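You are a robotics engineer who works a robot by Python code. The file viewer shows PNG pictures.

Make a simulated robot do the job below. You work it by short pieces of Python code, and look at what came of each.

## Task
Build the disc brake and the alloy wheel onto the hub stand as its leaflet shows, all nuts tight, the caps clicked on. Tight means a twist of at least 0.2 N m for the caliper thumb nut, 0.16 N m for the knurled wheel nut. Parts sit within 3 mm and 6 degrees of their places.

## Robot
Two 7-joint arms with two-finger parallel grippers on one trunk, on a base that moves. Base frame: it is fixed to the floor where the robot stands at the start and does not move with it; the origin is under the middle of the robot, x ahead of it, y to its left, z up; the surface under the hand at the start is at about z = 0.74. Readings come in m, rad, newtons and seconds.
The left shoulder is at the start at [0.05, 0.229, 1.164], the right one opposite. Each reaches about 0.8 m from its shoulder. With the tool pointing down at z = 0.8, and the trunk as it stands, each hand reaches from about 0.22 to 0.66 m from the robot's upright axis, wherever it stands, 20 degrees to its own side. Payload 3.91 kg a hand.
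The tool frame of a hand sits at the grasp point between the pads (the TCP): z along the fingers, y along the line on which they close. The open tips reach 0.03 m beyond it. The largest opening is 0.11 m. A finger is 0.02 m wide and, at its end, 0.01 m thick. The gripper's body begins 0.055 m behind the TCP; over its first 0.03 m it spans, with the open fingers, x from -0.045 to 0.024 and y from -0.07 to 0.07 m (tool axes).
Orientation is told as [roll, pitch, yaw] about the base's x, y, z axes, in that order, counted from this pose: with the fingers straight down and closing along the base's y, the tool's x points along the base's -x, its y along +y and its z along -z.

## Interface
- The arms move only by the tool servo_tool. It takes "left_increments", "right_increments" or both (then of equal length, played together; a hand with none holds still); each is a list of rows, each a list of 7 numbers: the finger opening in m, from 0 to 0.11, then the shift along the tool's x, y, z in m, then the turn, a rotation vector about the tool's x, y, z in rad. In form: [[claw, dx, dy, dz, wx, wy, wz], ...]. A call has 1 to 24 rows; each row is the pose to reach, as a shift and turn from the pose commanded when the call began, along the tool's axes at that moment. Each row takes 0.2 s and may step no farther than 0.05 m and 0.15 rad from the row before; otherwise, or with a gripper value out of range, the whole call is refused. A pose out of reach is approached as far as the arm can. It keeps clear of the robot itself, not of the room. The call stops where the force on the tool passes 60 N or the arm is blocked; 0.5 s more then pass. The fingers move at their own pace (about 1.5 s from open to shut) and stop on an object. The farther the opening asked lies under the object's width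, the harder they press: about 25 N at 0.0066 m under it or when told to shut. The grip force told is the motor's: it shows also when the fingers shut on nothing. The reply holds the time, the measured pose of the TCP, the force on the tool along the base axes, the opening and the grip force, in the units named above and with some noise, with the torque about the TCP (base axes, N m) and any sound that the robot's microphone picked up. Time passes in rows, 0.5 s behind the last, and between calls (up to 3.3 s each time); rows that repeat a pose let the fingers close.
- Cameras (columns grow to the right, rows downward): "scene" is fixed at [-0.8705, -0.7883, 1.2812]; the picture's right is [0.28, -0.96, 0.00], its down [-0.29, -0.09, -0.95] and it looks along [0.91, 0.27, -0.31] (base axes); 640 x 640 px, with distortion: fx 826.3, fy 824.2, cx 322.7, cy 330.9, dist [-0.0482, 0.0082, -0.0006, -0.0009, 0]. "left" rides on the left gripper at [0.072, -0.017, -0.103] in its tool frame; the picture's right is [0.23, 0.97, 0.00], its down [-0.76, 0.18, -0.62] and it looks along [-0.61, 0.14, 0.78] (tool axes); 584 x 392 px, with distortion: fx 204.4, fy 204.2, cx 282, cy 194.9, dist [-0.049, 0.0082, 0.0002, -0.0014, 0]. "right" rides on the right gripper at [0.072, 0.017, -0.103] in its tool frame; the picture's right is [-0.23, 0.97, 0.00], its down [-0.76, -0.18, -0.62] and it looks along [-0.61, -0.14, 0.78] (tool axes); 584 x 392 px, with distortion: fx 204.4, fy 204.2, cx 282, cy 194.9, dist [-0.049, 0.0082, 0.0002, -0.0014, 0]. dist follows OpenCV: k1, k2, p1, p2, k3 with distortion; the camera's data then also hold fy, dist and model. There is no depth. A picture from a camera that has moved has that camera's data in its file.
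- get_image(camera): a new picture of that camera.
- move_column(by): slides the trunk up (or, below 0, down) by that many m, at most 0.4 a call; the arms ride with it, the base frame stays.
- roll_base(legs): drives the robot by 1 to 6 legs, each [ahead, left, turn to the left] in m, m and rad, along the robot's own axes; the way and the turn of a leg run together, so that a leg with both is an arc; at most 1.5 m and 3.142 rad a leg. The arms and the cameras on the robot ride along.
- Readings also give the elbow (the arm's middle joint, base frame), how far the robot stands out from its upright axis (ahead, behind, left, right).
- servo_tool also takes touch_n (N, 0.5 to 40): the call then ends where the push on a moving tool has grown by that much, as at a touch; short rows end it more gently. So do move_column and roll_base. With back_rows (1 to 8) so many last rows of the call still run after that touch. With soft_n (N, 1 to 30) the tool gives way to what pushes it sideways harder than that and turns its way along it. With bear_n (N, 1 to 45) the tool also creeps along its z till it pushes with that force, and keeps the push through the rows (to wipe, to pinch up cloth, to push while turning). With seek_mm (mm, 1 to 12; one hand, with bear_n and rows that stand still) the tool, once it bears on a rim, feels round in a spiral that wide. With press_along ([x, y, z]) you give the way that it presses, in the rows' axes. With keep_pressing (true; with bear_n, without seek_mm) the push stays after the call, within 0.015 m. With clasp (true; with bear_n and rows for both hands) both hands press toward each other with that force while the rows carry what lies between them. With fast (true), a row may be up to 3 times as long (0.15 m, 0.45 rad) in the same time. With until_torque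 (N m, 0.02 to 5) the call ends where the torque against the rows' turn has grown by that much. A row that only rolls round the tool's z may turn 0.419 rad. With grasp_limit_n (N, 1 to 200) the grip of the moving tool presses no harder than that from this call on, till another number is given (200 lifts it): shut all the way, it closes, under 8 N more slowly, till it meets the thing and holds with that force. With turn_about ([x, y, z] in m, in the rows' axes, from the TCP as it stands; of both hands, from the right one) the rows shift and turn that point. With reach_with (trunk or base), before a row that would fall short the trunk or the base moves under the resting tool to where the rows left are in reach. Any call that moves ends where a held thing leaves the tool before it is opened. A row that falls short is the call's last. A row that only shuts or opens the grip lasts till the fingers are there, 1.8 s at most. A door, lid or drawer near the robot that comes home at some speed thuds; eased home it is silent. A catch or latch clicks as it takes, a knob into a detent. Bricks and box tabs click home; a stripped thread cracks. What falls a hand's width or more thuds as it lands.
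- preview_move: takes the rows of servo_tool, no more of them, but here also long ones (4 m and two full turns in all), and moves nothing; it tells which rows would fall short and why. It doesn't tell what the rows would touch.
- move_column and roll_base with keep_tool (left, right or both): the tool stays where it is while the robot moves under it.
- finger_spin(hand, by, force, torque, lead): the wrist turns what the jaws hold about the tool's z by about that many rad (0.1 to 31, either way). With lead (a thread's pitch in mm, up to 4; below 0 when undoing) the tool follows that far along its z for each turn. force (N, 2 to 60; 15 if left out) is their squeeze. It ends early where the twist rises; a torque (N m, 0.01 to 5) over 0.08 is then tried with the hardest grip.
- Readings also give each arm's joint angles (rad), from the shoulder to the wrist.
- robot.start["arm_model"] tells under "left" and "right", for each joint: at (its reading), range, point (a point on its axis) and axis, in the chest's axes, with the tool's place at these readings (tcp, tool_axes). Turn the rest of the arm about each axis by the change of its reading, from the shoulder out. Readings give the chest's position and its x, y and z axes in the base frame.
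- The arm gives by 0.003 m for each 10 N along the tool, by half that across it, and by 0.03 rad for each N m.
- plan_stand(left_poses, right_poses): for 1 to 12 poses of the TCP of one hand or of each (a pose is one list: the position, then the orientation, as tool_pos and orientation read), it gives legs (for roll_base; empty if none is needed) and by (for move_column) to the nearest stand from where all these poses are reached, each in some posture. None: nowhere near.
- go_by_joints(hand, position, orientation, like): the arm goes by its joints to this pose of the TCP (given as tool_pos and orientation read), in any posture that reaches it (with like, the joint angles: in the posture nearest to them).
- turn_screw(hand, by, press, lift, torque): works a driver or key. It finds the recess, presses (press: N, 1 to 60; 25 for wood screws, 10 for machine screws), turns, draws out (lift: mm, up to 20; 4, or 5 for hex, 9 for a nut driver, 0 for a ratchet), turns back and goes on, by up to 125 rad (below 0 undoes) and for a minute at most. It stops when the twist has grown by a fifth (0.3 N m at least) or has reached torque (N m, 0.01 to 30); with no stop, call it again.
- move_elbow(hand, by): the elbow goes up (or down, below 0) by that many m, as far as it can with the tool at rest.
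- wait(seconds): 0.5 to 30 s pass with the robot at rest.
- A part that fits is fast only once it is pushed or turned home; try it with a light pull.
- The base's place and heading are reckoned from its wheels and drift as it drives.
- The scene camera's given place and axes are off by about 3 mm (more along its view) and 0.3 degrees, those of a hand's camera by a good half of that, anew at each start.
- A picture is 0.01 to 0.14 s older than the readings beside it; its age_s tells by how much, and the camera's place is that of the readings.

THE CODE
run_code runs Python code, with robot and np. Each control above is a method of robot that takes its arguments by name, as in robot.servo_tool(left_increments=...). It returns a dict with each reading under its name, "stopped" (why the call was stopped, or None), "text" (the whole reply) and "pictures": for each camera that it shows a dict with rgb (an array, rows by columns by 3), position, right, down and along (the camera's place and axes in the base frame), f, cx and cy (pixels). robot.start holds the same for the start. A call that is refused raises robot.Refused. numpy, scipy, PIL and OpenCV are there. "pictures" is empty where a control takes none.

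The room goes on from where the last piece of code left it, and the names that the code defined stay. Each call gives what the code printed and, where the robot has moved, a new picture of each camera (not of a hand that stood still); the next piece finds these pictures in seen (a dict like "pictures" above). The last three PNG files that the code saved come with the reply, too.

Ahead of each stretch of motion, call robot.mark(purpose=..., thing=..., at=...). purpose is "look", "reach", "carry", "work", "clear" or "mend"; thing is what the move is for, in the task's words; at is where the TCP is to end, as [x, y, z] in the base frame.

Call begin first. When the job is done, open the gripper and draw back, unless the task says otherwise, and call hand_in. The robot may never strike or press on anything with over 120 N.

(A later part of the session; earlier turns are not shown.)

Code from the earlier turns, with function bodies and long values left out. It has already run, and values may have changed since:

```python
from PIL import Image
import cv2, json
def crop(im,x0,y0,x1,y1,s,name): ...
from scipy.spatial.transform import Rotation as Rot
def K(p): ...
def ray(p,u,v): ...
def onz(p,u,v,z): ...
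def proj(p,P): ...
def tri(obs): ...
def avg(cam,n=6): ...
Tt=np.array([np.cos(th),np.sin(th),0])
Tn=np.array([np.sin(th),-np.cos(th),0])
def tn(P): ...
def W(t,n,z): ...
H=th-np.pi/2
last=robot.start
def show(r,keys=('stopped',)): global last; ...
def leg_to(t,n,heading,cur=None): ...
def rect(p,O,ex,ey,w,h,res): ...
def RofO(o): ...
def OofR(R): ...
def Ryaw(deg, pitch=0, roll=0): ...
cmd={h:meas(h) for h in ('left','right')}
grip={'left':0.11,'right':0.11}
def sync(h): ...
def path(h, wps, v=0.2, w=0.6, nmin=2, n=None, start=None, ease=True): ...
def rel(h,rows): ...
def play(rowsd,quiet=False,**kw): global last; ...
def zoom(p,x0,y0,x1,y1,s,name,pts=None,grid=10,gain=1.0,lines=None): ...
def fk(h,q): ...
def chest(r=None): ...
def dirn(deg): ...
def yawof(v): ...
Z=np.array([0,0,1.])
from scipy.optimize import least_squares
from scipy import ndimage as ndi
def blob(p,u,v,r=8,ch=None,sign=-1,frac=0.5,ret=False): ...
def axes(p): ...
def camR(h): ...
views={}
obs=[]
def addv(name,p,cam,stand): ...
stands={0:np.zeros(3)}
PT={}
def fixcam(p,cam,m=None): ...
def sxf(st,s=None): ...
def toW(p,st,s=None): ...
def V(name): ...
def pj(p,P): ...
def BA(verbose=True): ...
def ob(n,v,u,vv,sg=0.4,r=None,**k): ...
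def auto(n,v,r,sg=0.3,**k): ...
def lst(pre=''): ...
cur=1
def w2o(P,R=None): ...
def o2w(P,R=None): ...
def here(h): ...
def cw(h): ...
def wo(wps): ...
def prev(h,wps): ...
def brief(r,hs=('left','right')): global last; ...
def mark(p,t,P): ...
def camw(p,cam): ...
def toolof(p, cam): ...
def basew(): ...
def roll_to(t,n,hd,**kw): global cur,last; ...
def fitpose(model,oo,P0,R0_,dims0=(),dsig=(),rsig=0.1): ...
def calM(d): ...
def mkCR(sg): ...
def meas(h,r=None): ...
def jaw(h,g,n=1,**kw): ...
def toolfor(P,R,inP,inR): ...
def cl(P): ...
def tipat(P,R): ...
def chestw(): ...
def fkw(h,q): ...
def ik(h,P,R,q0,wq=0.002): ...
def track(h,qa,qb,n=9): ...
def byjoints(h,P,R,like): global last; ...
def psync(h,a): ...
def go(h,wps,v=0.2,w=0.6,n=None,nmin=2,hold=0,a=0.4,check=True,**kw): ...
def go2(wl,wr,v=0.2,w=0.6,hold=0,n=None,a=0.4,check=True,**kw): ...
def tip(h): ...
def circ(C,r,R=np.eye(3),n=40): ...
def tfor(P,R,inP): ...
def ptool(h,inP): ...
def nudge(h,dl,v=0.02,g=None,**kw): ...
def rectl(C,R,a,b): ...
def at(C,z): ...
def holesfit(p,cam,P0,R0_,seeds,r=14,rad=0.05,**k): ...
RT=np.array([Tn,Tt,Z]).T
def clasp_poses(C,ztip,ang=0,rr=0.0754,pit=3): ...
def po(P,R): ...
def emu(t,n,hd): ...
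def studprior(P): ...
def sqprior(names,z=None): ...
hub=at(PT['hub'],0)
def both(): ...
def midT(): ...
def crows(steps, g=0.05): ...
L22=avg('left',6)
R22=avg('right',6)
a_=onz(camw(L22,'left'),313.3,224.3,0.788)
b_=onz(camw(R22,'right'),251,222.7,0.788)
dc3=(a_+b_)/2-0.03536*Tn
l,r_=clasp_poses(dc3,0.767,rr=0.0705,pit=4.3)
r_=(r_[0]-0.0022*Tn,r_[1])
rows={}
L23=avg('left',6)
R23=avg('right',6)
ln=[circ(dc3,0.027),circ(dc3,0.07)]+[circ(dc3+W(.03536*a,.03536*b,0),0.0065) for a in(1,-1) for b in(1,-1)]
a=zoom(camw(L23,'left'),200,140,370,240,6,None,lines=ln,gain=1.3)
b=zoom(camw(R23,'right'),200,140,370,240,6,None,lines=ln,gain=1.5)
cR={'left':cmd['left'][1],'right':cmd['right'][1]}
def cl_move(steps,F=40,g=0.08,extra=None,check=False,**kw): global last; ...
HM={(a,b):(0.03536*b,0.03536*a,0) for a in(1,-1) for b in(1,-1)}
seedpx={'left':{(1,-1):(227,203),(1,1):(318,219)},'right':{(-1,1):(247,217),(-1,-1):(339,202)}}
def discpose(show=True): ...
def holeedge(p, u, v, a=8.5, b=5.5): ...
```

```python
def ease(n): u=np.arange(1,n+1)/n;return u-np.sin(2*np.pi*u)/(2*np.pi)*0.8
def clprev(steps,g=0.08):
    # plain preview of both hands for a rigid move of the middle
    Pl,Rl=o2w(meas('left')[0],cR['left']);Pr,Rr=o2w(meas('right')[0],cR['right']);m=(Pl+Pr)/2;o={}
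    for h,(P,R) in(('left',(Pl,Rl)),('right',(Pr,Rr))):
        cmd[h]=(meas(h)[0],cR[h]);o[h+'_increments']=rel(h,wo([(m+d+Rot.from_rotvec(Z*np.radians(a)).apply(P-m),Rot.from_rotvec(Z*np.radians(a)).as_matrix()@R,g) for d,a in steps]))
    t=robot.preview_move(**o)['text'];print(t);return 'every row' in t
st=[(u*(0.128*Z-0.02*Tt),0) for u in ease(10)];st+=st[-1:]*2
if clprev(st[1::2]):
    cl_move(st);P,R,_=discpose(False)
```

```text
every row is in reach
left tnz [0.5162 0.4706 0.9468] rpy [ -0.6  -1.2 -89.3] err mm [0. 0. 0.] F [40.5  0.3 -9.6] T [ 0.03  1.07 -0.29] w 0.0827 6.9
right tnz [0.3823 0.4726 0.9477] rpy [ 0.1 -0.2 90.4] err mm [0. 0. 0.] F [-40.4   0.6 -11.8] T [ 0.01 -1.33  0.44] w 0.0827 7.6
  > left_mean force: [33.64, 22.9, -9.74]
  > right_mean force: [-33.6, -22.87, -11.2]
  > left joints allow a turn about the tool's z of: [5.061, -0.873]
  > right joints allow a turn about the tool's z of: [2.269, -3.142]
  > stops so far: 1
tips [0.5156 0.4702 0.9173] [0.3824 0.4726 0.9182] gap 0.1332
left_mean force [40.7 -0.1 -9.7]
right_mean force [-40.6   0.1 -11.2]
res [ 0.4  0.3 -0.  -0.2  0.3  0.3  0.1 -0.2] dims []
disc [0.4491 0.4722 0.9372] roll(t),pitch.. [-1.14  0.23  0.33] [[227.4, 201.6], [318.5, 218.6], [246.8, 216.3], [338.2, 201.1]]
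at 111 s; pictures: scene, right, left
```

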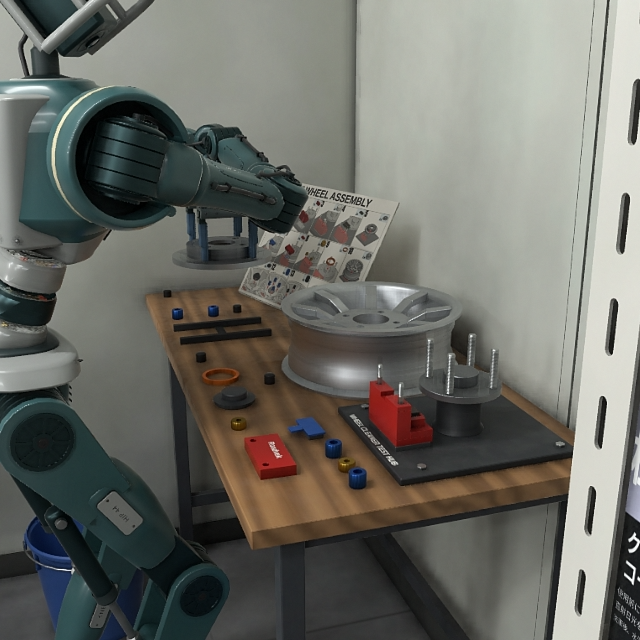

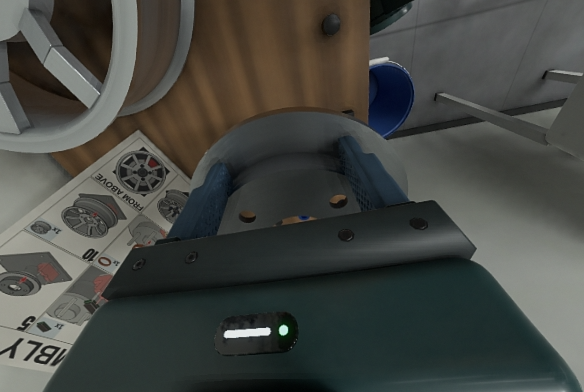

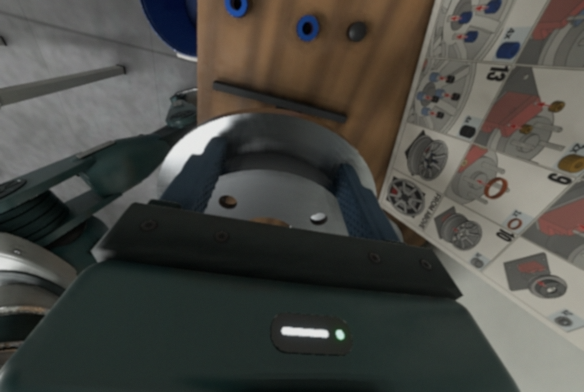

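```python
h0=last['robot x, y, heading'][2];m0=[meas(h)[1] for h in('left','right')]
roll_to(0.037,0.160,-5)
dy=np.mean([Rot.from_matrix(meas(h)[1]@m.T).as_rotvec()[2] for h,m in zip(('left','right'),m0)]);print(np.degrees(dy),np.degrees(last['robot x, y, heading'][2]-h0))
for h in cR: cR[h]=Rot.from_rotvec(Z*dy).as_matrix()@cR[h]
both();P,R,pp=discpose(False)
print(last['left_joint angles'],last['right_joint angles'])
```

```text
left tnz [0.2805 0.6247 0.9456] rpy [  -0.8   -1.2 -111.2] err mm [0. 0. 0.] F [ 37.6  15.9 -10.5] T [-0.34  1.1  -0.29] w 0.0827 6.6
right tnz [0.1569 0.5758 0.9471] rpy [ 0.1  0.  68.5] err mm [0. 0. 0.] F [-38.  -15.8 -11.6] T [ 0.4  -1.23  0.49] w 0.0827 7.1
  > stops so far: 1
base [0.0341 0.162  0.    ] -4.345863387927508 stand 4
-21.965065305499234 -21.715100435458194
tips [0.2801 0.6241 0.9161] [0.1569 0.5757 0.9176] gap 0.1324
res [-0.1 -0.1 -0.1  0.1 -0.  -0.1 -0.1  0.1] dims []
disc [0.2187 0.6008 0.9366] roll(t),pitch.. [ -0.93   0.3  -22.17] [[227.3, 201.6], [318.4, 218.6], [246.7, 216.3], [338.1, 201.1]]
[1.278, 1.03, -1.295, 1.85, -1.684, 1.635, 2.077] [1.239, -0.264, -1.262, 1.227, 1.122, -1.813, 0.112]
at 113 s; pictures: scene, right, left
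```

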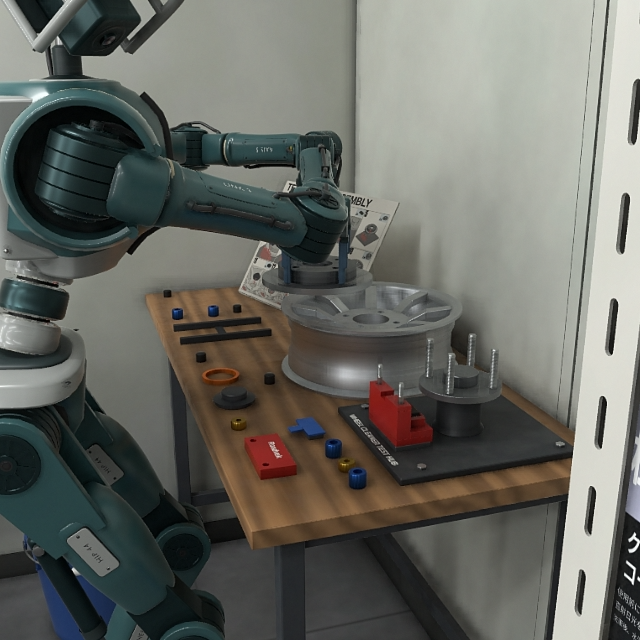

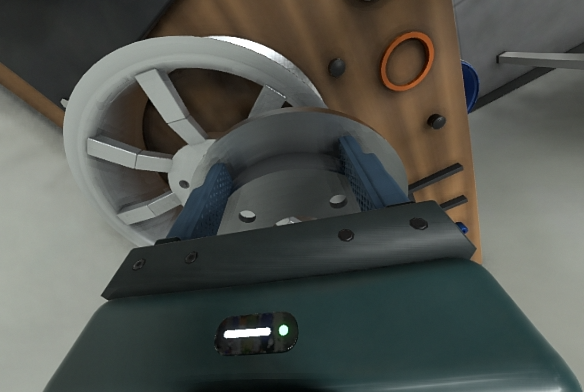

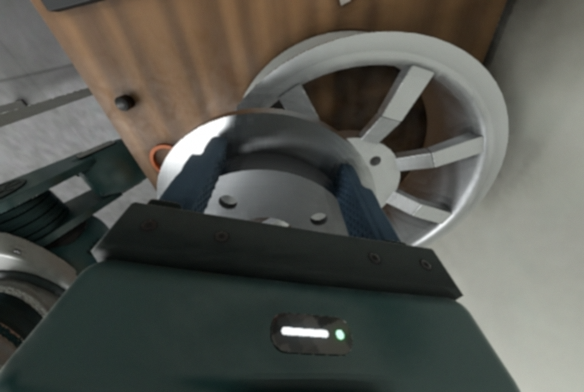

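```python
d=at(hub,0)-at(P,0);ya=22.0
st=[(u*d,u*ya) for u in ease(20)];st+=st[-1:]*2
if clprev(st[1::2]+[(d-0.1*Z,ya)]):
    cl_move(st);P,R,pp=discpose(False)
    print(last['left_joint angles'],last['right_joint angles'])
    S24=avg('scene',8)
    ln=[circ(P,0.027,R),circ(P,0.07,R),circ(P-0.024*R[:,2],0.1,R),circ(P-0.034*R[:,2],0.1,R)]+[circ(P+R@np.array(v),0.0065,R) for v in HM.values()]
    zoom(fixcam(S24,'scene'),385,270,545,400,8,'b.png',lines=ln,gain=1.3)
```

```text
every row is in reach
left tnz [-0.1071  0.7285  0.9506] rpy [  0.5  -7.5 -90.3] err mm [0. 0. 0.] F [ 40.3 -11.9  -1.3] T [-0.6  -2.76 -0.63] w 0.0797 0.2
right tnz [-0.175   0.7203  0.9547] rpy [ 0.3 -7.8 87.3] err mm [0. 0. 0.] F [-39.7  11.9   0.9] T [ 0.53  2.63 -0.5 ] w 0.0801 0.2
  > left_mean force: [25.39, 30.16, -0.98]
  > right_mean force: [-25.77, -30.64, 0.77]
  > left joints allow a turn about the tool's z of: [5.411, -0.524]
  > right joints allow a turn about the tool's z of: [4.014, -2.094]
  > stops so far: 1
tips [-0.1109  0.7287  0.9213] [-0.171   0.7204  0.9255] gap 0.0608
left_mean force [ 37.9 -10.7  -1. ]
right_mean force [-38.5  10.9   0.8]
res [   0.6   -2.5   -0.3    0.5   -0.2 -282.1    0.2  123.5] dims []
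disc [-0.097   0.7132  1.0249] roll(t),pitch.. [-66.73 -37.25  62.32] [[221.2, 202.9], [319.6, 218.8], [313.2, 721.5], [338.7, 203.6]]
[1.461, -0.311, -1.332, 0.44, -1.777, 1.491, 2.377] [1.253, 0.447, -1.056, 1.194, 1.276, -1.723, -0.953]
at 117 s; pictures: scene, right, left, b.png
```

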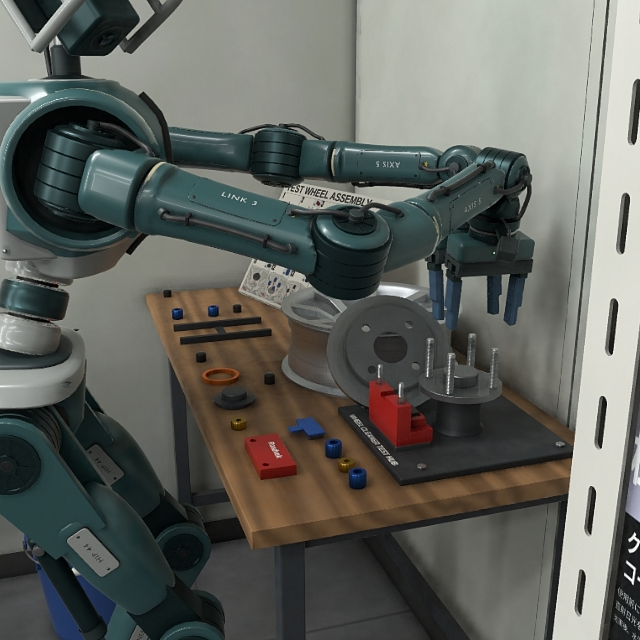

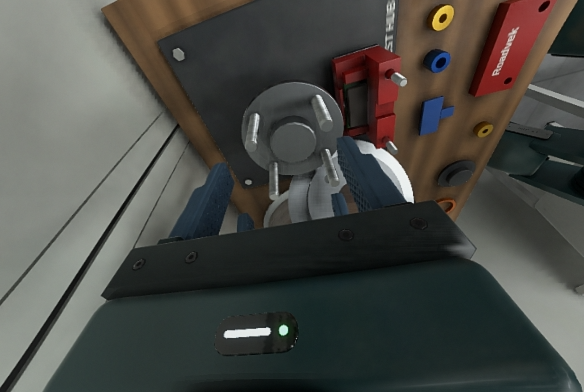

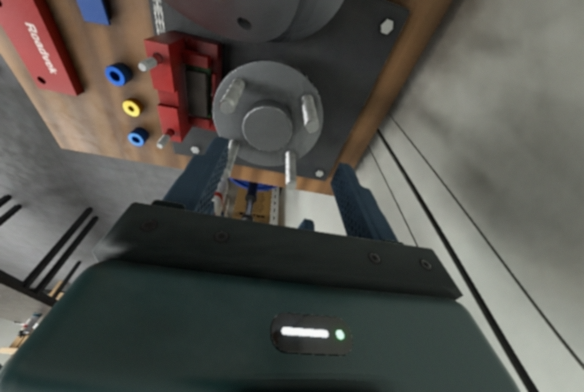

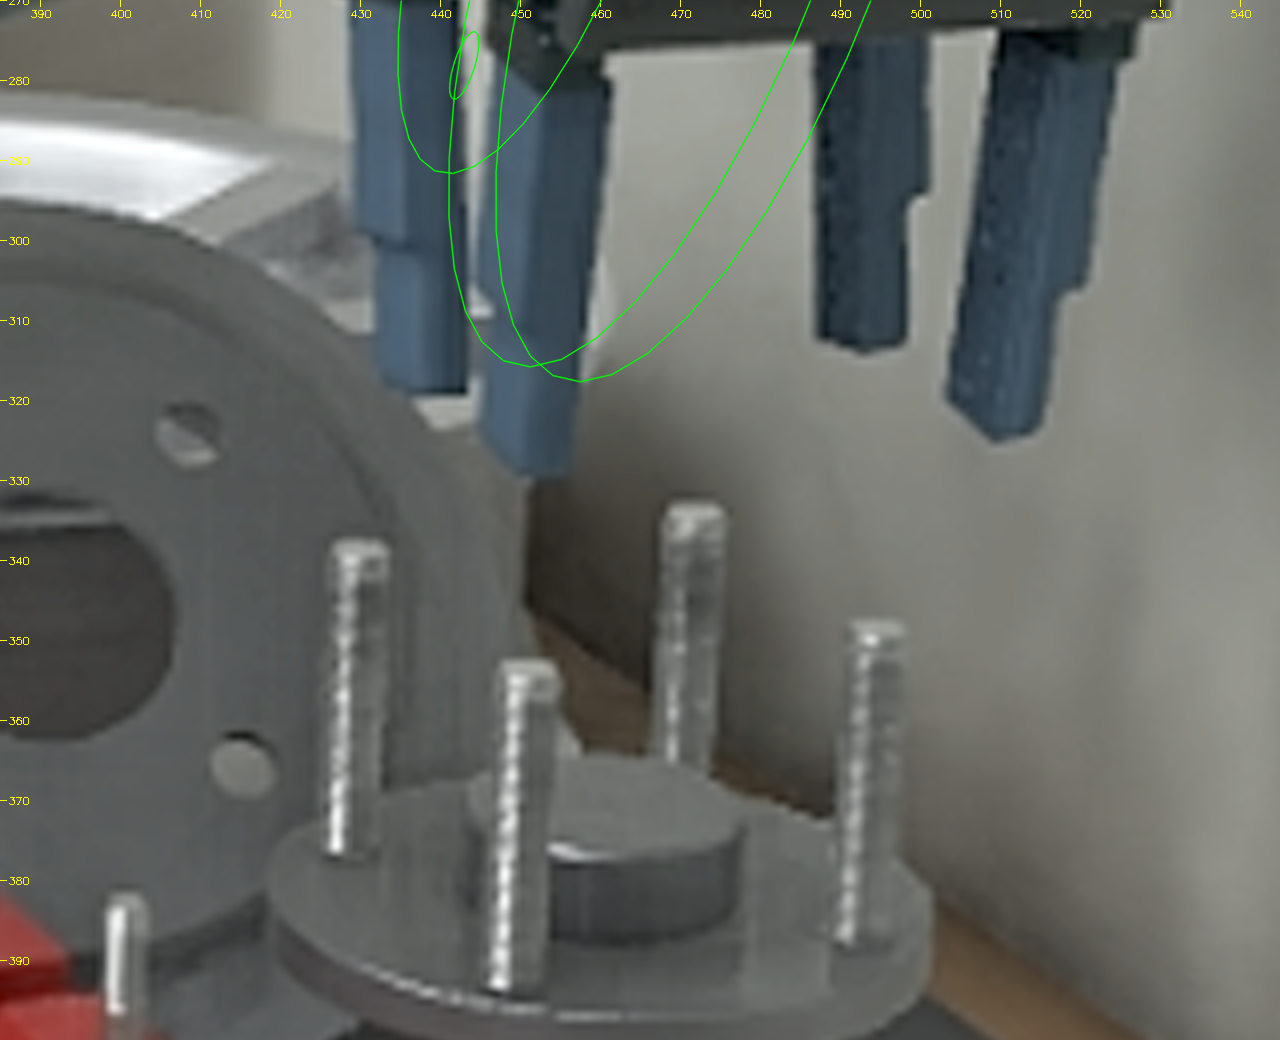

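```python
print(last['text'][-600:])
for h in cR: cmd[h]=(meas(h)[0],cR[h]);grip[h]=0.08
Pl,Rl=cw('left');Pr,Rr=cw('right')
mark('mend','brake disc',W(-0.26,0.66,0.98))
go2([(Pl+W(0.02,-0.005,0.01),Rl,.08),(Pl+W(0.05,-0.06,0.08),Ryaw(265),.04)],[(Pr+W(-0.025,-0.005,0),Rr,.08),(W(-0.26,0.66,0.98),Ryaw(90,22),.08)],v=0.1,a=0,check=False)
L25=avg('left',8);R25=avg('right',8);S25=avg('scene',10)
zoom(S25,270,270,470,430,6,'a.png',gain=1.3)
```

```text
0.77]
right_torque: [1.91, -1.88, -0.5]
right_grip_width: 0.0801
right_gripper_force: 0.2
right_joint angles: [1.253, 0.447, -1.056, 1.194, 1.276, -1.723, -0.953]
right_elbow: [-0.0195, -0.5715, 1.0842]
left joints allow a turn about the tool's z of: [5.411, -0.524]
right joints allow a turn about the tool's z of: [4.014, -2.094]
trunk travel left (down, up): [-0.385, 0.118]
robot x, y, heading: [0.1179, -0.1143, -1.039]
stands out: [0.634, 0.295, 0.295, 0.421]
chest position: [0.117, -0.1132, 1.1655]
chest axes: [[0.5044, -0.8634, 0.0], [0.8634, 0.5044, 0.0], [0.0, 0.0, 1.0]]
stops so far: 1
left tnz [-0.0671  0.6598  1.0342] rpy [  0.    0.1 -94.8] err mm [0. 0. 0.] F [-0.3  0.1  0.3] T [-0.03 -0.01  0.  ] w 0.0398 0.1
right tnz [-0.2425  0.6534  0.9794] rpy [  0.1 -21.9  89.8] err mm [0. 0. 0.] F [-0.4  0.1  0.9] T [-0.02 -0.01  0.01] w 0.0801 0.2
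  > left joints allow a turn about the tool's z of: [5.585, -0.349]
  > right joints allow a turn about the tool's z of: [4.014, -1.92]
  > stops so far: 1
at 119 s; pictures: scene, right, left, a.png
```

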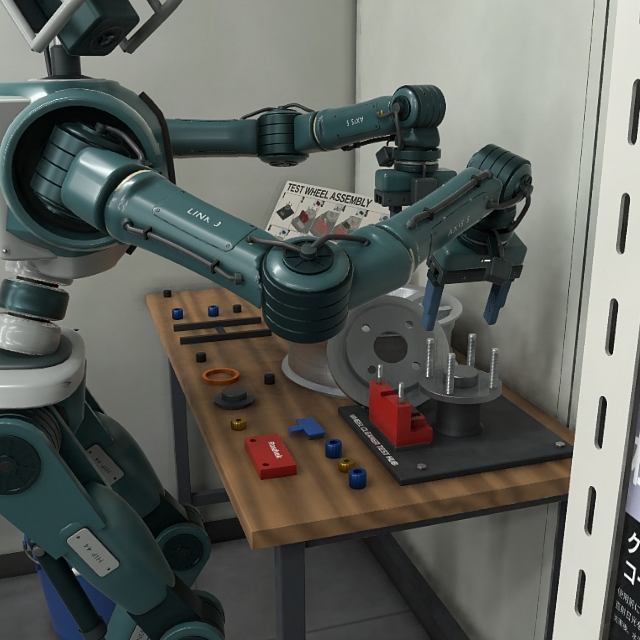

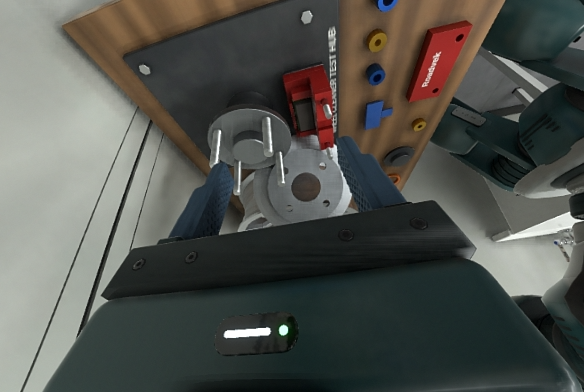

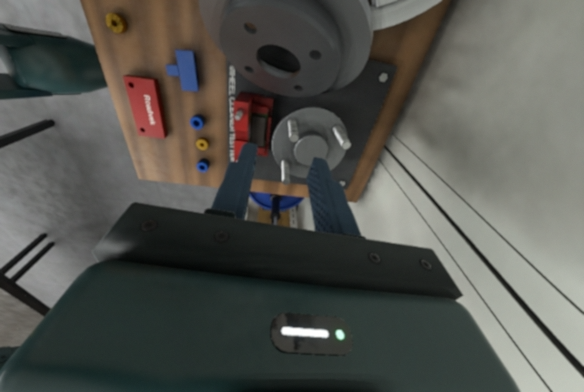

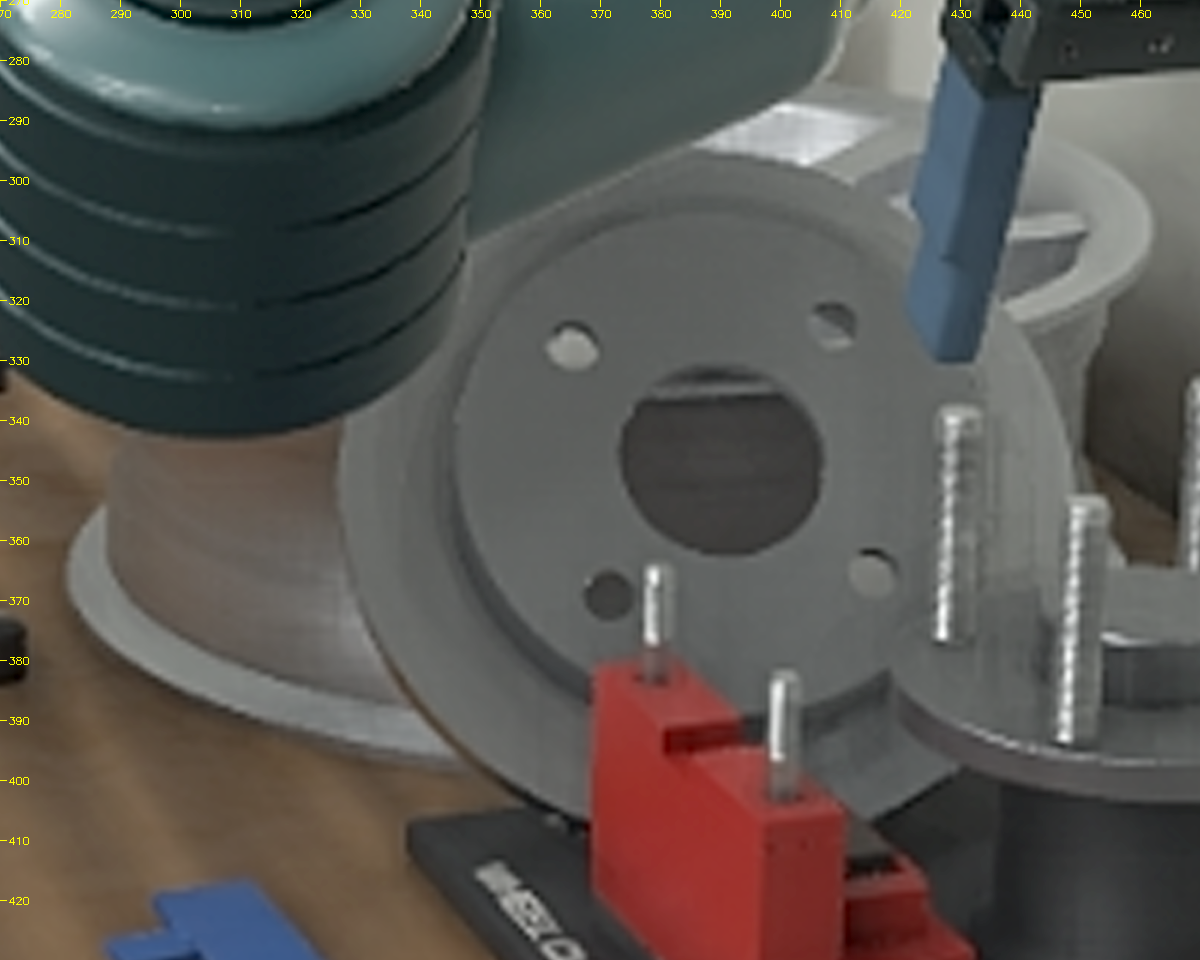

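```python
addv('L25',L25,'left',4);addv('R25',R25,'right',4)
zoom(V('R25'),130,0,460,230,4,'a.png',pts=[PT[k] for k in('p1','p2','s1','s2','s3','s4','hub','bolt2','bolt3','g1','g2','bC')],gain=1.2)
zoom(V('L25'),90,0,420,200,4,'b.png',pts=[PT[k] for k in('p1','p2','s1','s2','s3','s4','hub','bolt4','bolt3','g1','g2','bC')],gain=1.3)
```

```text
at 119 s; pictures: a.png, b.png
```

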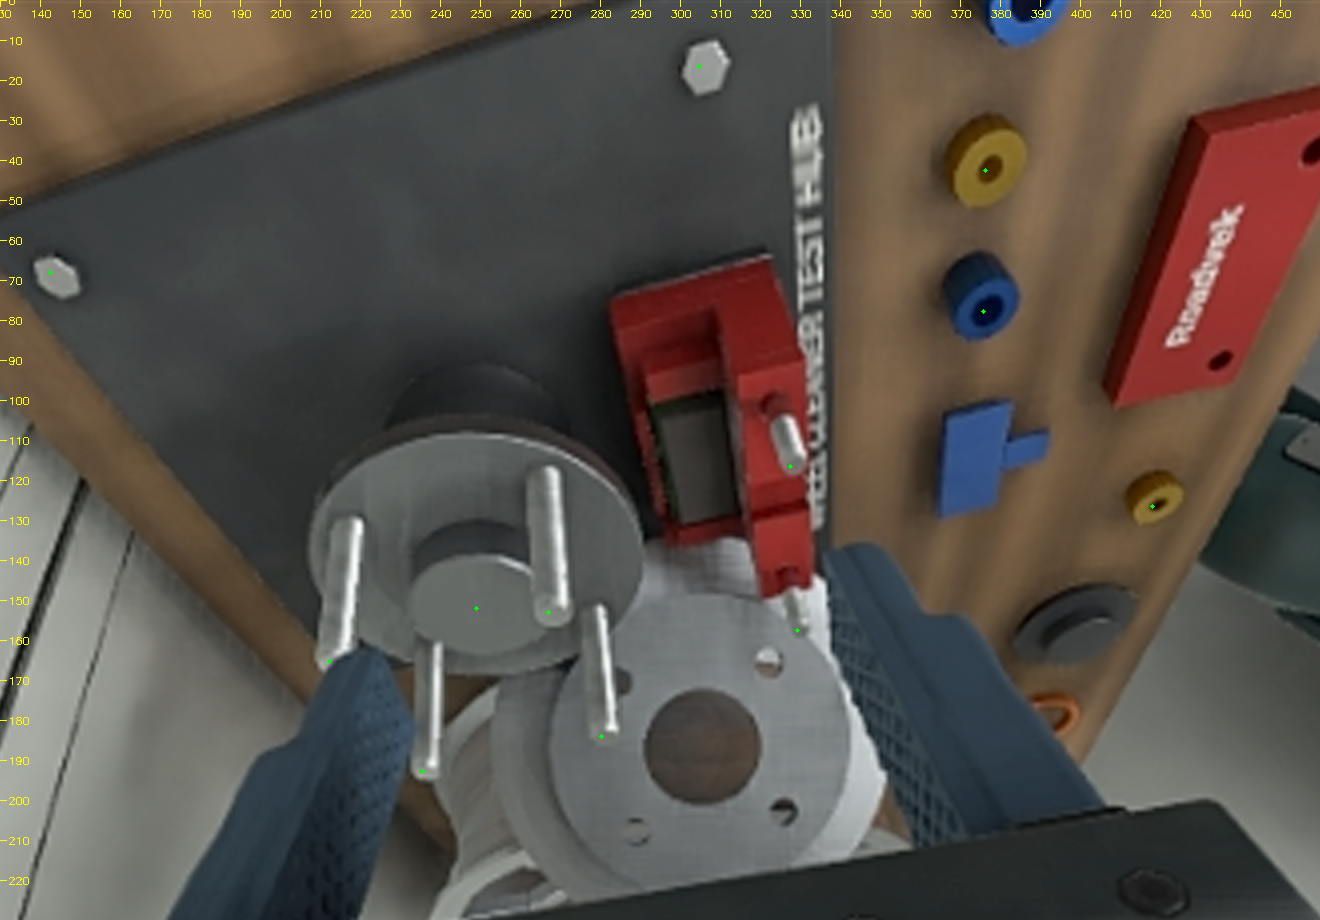

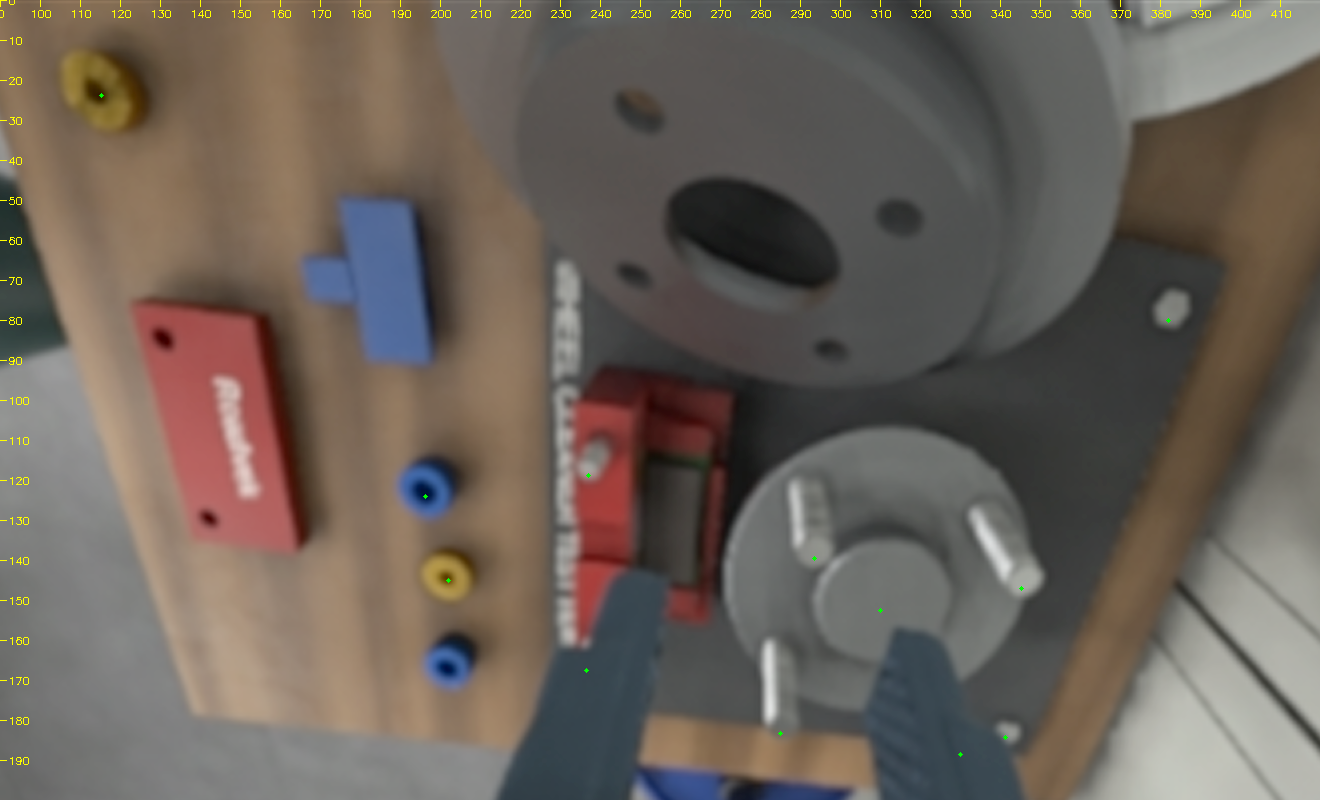

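```python
def fitstand(st):
    oo=[o for o in obs if views[o[1]][2]==st and views[o[1]][1]!='scene']
    def f(s): return np.concatenate([(pj(toW(fixcam(*views[o[1]][:2]),st,s),PT[o[0]])-o[2:4])/o[4] for o in oo])
    s=least_squares(f,stands[st],x_scale=0.001,loss='soft_l1');stands[st]=s.x;print('stand',st,s.x*1000,[(o[0],o[1],np.round(e*o[4],1).tolist()) for o,e in zip(oo,s.fun.reshape(-1,2))])
for n,uv in dict(bolt2=(306.3,16.8),bolt3=(144.2,69.2),g2=(377.3,41.7),bC=(376.8,77.5),g1=(419.3,125.7),s1=(281,183.7),s2=(268.3,153),s4=(236.5,193),p2=(328.5,115.7)).items(): ob(n,'R25',*uv,.5)
for n,uv in dict(g1=(113.5,22.7),bC=(195.7,122.5),g2=(201.7,143.8),bolt4=(383,77),s1=(293.8,137.3),s4=(346,144.3)).items(): ob(n,'L25',*uv,.6)
fitstand(4)
Sx=fixcam(S25,'scene');Rx=V('R25');Lx=V('L25')
HM4={0:(.03536,.03536,0),1:(-.03536,.03536,0),2:(-.03536,-.03536,0),3:(.03536,-.03536,0),'c':(0,0,0)}
# scene: 0 upper right,1 upper left,2 lower left,3 lower right
oo=[(0,Sx,408.5,324.3),(1,Sx,365.3,327.6),(2,Sx,371.3,369.2),(3,Sx,415.3,365.3),('c',Sx,390,346.7),(0,Rx,289,207.7),(1,Rx,325.6,203),(2,Rx,322,165.3),('c',Rx,305.7,186.6),(0,Lx,314.7,54.3),(1,Lx,250,27.7),(2,Lx,248.3,69),(3,Lx,297.8,87.3)]
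nz=np.array(W(-0.8,0,0.6));ey=W(0.6,0,0.8);R0_=np.array([np.cross(ey,nz),ey,nz]).T
Pd,Rd=fitpose(lambda d:HM4,oo,W(0,0.66,0.85),R0_,rsig=10);print(tn(Pd),'normal',tn(Rd[:,2]),np.degrees(np.arccos(Rd[2,2])),yawof(Rd[:,2]))
nz=Rd[:,2];up=Z-nz*nz[2];up/=np.linalg.norm(up)
for nme,dz in(('ringtop',-0.024),('ringbot',-0.034)):print(nme,'top',tn(Pd+dz*nz+0.1*up),'bottom',tn(Pd+dz*nz-0.1*up))
wc=np.mean([PT['w%d'%i] for i in(1,2,3,4)],0);print(tn(wc))
ln=[circ(Pd,0.027,Rd),circ(Pd,0.07,Rd),circ(Pd-0.024*nz,0.1,Rd),circ(at(wc,0.862),0.15),circ(at(wc,0.742),0.15)]
zoom(fixcam(S24,'scene'),270,270,470,430,6,'a.png',gain=1.3,lines=ln)
zoom(V('S0'),270,270,470,430,6,'b.png',gain=1.3,lines=ln[3:]+[circ(wc,0.034),circ(wc,0.07)])
```

```text
stand 4 [  3.6791  -1.8595 -18.0823] [('bolt2', 'R25', [-0.7, 0.3]), ('bolt3', 'R25', [0.1, 0.1]), ('g2', 'R25', [-0.3, 0.7]), ('bC', 'R25', [-0.1, 0.3]), ('g1', 'R25', [-0.3, 0.5]), ('s1', 'R25', [0.6, 0.4]), ('s2', 'R25', [-0.0, 0.5]), ('s4', 'R25', [0.5, 0.0]), ('p2', 'R25', [0.1, 1.0]), ('g1', 'L25', [0.3, 1.2]), ('bC', 'L25', [-0.2, 1.3]), ('g2', 'L25', [-0.4, 1.1]), ('bolt4', 'L25', [-1.6, 1.4]), ('s1', 'L25', [-1.4, 1.2]), ('s4', 'L25', [-1.6, 1.5])]
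res [ 0.4  0.2  0.4  0.2  0.3  0.2  0.3  0.4  0.5 -0.  -0.2  0.2 -0.2  0.1  0.   0.8 -0.5  0.6 -0.7 -0.3 -0.7 -0.1 -0.1 -0.1 -0.4  0.1] dims []
[-0.0195  0.6489  0.8496] normal [-0.7565 -0.1643  0.633 ] 50.72682764736866 -102.25225798572492
ringtop top [0.0605 0.6663 0.9118] bottom [-0.0632  0.6394  0.757 ]
ringbot top [0.0681 0.6679 0.9055] bottom [-0.0556  0.6411  0.7506]
[0.1818 0.6927 0.8334]
at 119 s; pictures: a.png, b.png
```

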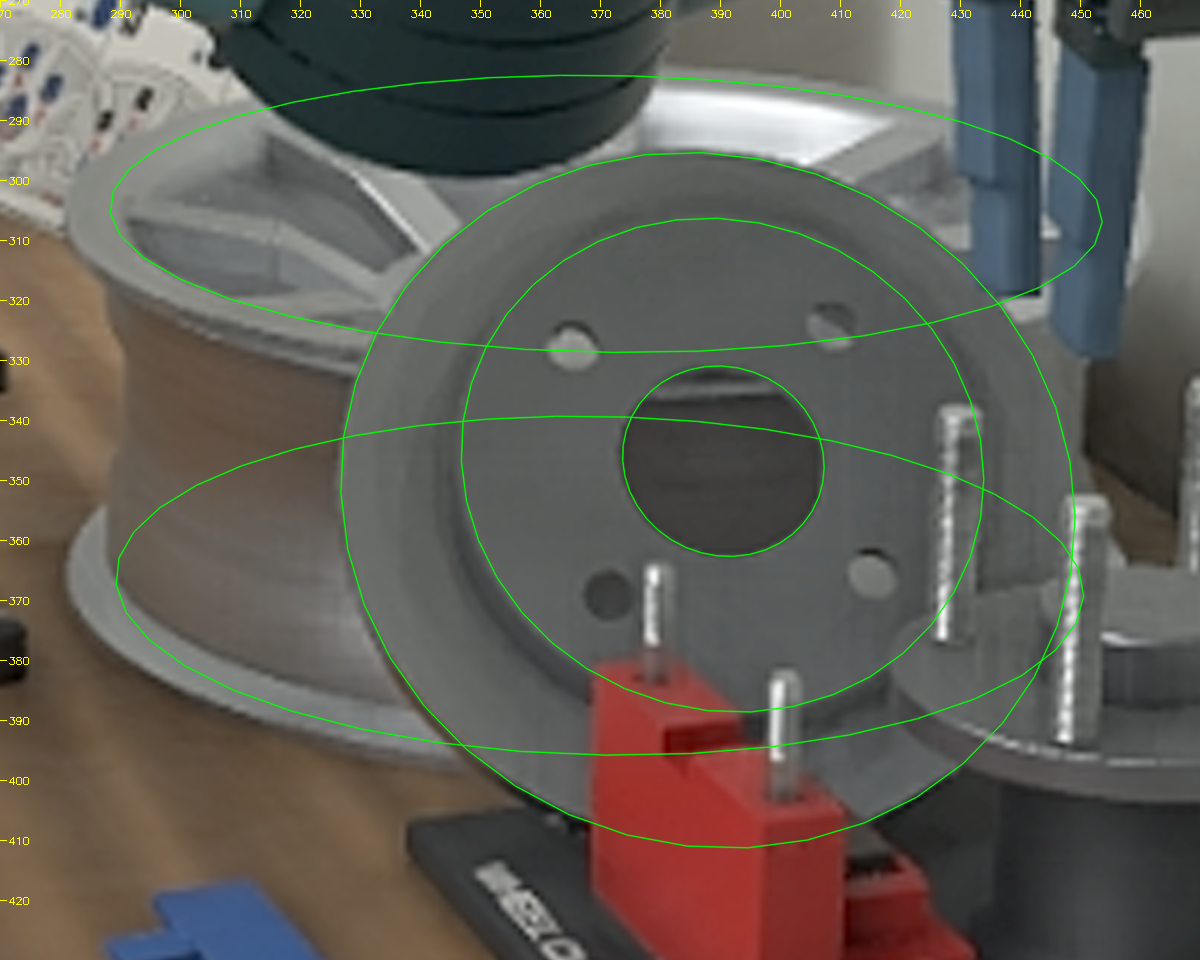

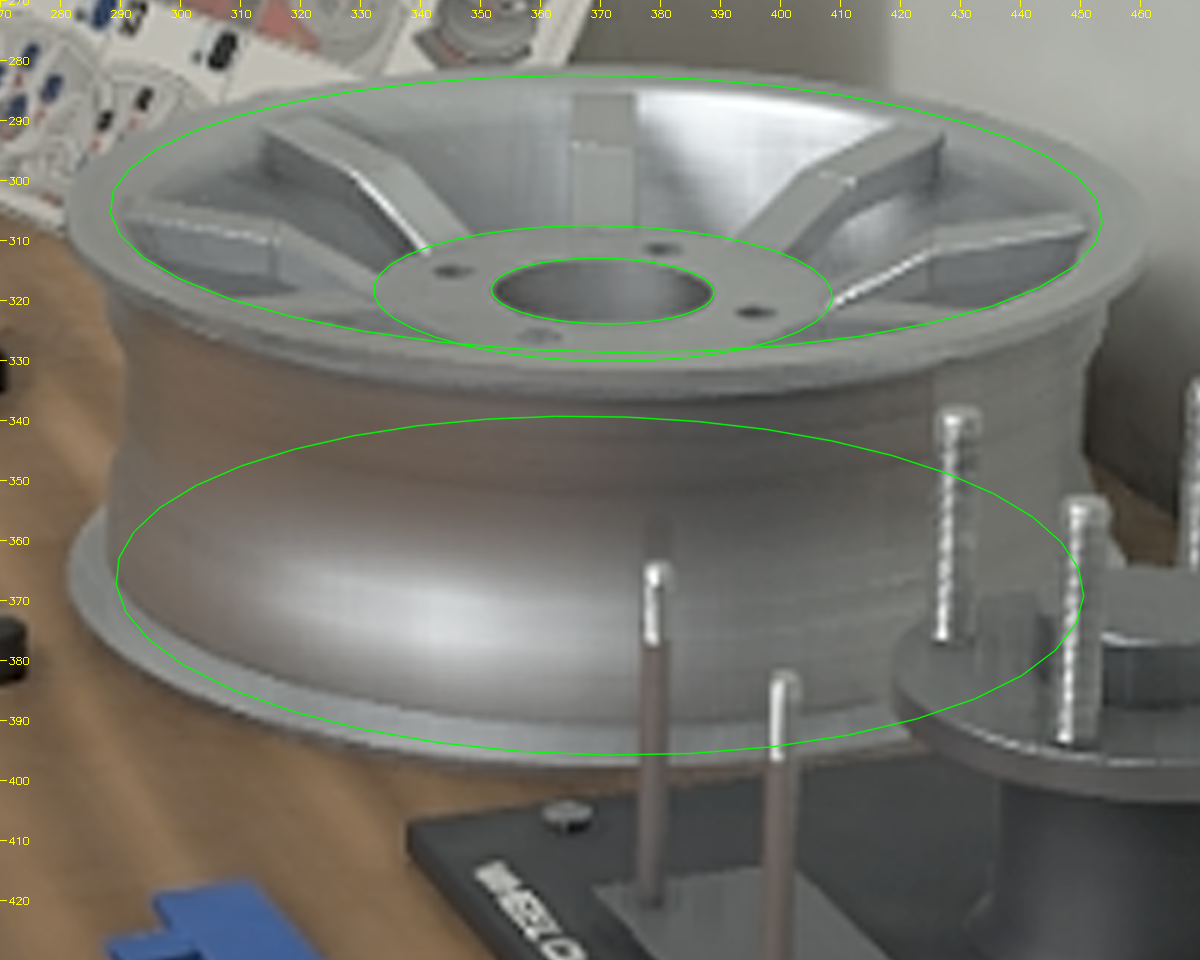

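```python
def discframe(Rd):
    nz=Rd[:,2];up=Z-nz*nz[2];up/=np.linalg.norm(up);return nz,up,np.cross(up,nz)
nz,up,hh=discframe(Rd);print(tn(nz),tn(up),tn(hh))
hx=hh if hh@Tn>0 else -hh
Rg=np.array([hx,np.cross(-nz,hx),-nz]).T
Tg=Pd+0.0475*up-0.02*nz;Pg=tipat(Tg,Rg)
print('holes az',[round(np.degrees(np.arctan2((Rd@np.array(HM4[i]))@hx,(Rd@np.array(HM4[i]))@up)),1) for i in range(4)])
for x in(-0.045,0.024):
  for y in(-0.07,0.07):print(tn(Pg+Rg@np.array([x,y,-0.055])))
wl=[(W(0.05,0.6,1.03),Ryaw(268,5),.08),(W(0.36,0.53,1.0),Ryaw(275,25),.08)]
Rm=Rot.from_matrix(Rg);
wr=[(W(-0.2,0.645,0.99),Ryaw(110,22,-8),.058),(Pg+0.11*nz+0.02*Z,Rg,.058),(Pg+0.05*nz,Rg,.058)]
prev('left',wl);prev('right',wr+[(Pg,Rg,.058)])
print(np.degrees(OofR(Rg)-[0,0,H]))
rows=path('right',wo(wr),0.15,0.55)
for P,R,g in rows[::2]:
    P,R=o2w(P,R);print(tn(P),'low finger z',min((P+R@np.array([0,y,0.03]))[2] for y in(-.04,.04)).round(3),'body z',min((P+R@np.array([x,y,-0.055]))[2] for y in(-.07,.07) for x in(-.045,.024)).round(3))
```

```text
[-0.7565 -0.1643  0.633 ] [0.6186 0.1343 0.7741] [-0.2122  0.9772  0.    ]
holes az [np.float64(42.3), np.float64(-47.7), np.float64(-137.7), np.float64(132.3)]
[0.0139 0.6101 0.9814]
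[-0.0727  0.5913  0.873 ]
[-0.0007  0.6776  0.9814]
[-0.0873  0.6588  0.873 ]
every row is in reach
every row is in reach
[-50.7268   0.     167.7477]
[-0.2375  0.653   0.9809] low finger z 0.952 body z 1.022
[-0.2101  0.6471  0.9876] low finger z 0.956 body z 1.022
[-0.1863  0.6439  0.9891] low finger z 0.953 body z 1.014
[-0.1647  0.6422  0.9876] low finger z 0.947 body z 1.001
[-0.1431  0.6406  0.9862] low finger z 0.942 body z 0.989
[-0.1215  0.6389  0.9847] low finger z 0.937 body z 0.978
[-0.0999  0.6372  0.9833] low finger z 0.934 body z 0.969
[-0.077   0.6364  0.9774] low finger z 0.927 body z 0.958
[-0.0421  0.644   0.9329] low finger z 0.883 body z 0.914
at 119 s; pictures: scene
```

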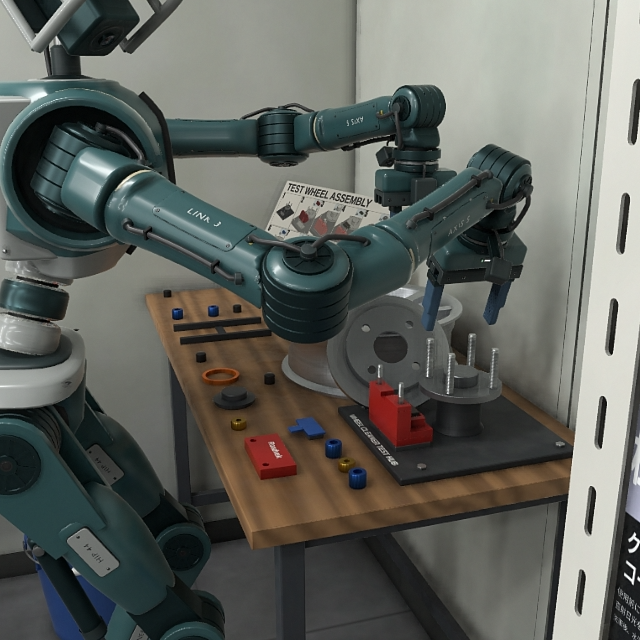

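```python
mark('mend','brake disc',Pg)
go2(wl,wr,v=0.17,w=0.5,hold=1,a=1)
R26=avg('right',8);L26=avg('left',8)
ln=[circ(Pd,0.027,Rd),circ(Pd,0.07,Rd),circ(Pd-0.024*nz,0.1,Rd)]+[circ(Pd+Rd@np.array(HM4[i]),0.0065,Rd) for i in range(4)]
zoom(camw(R26,'right'),170,20,450,230,4.6,'a.png',lines=ln,gain=1.2)
```

```text
left tnz [0.3584 0.5273 0.9994] rpy [  0.1 -24.9 -85.4] err mm [-1.6 -2.6 -0.6] F [-1.   0.5 -0.6] T [-0.01 -0.01  0.  ] w 0.0799 0.0
right tnz [-0.0342  0.6475  0.9231] rpy [-50.8   0.2 167.9] err mm [ 1.   1.9 -0.9] F [-0.1 -0.3  0.4] T [-0.01 -0.02 -0.01] w 0.0582 0.1
  > left joints allow a turn about the tool's z of: [5.061, -0.873]
  > right joints allow a turn about the tool's z of: [5.585, -0.698]
  > stops so far: 1
at 123 s; pictures: scene, right, left, a.png
```

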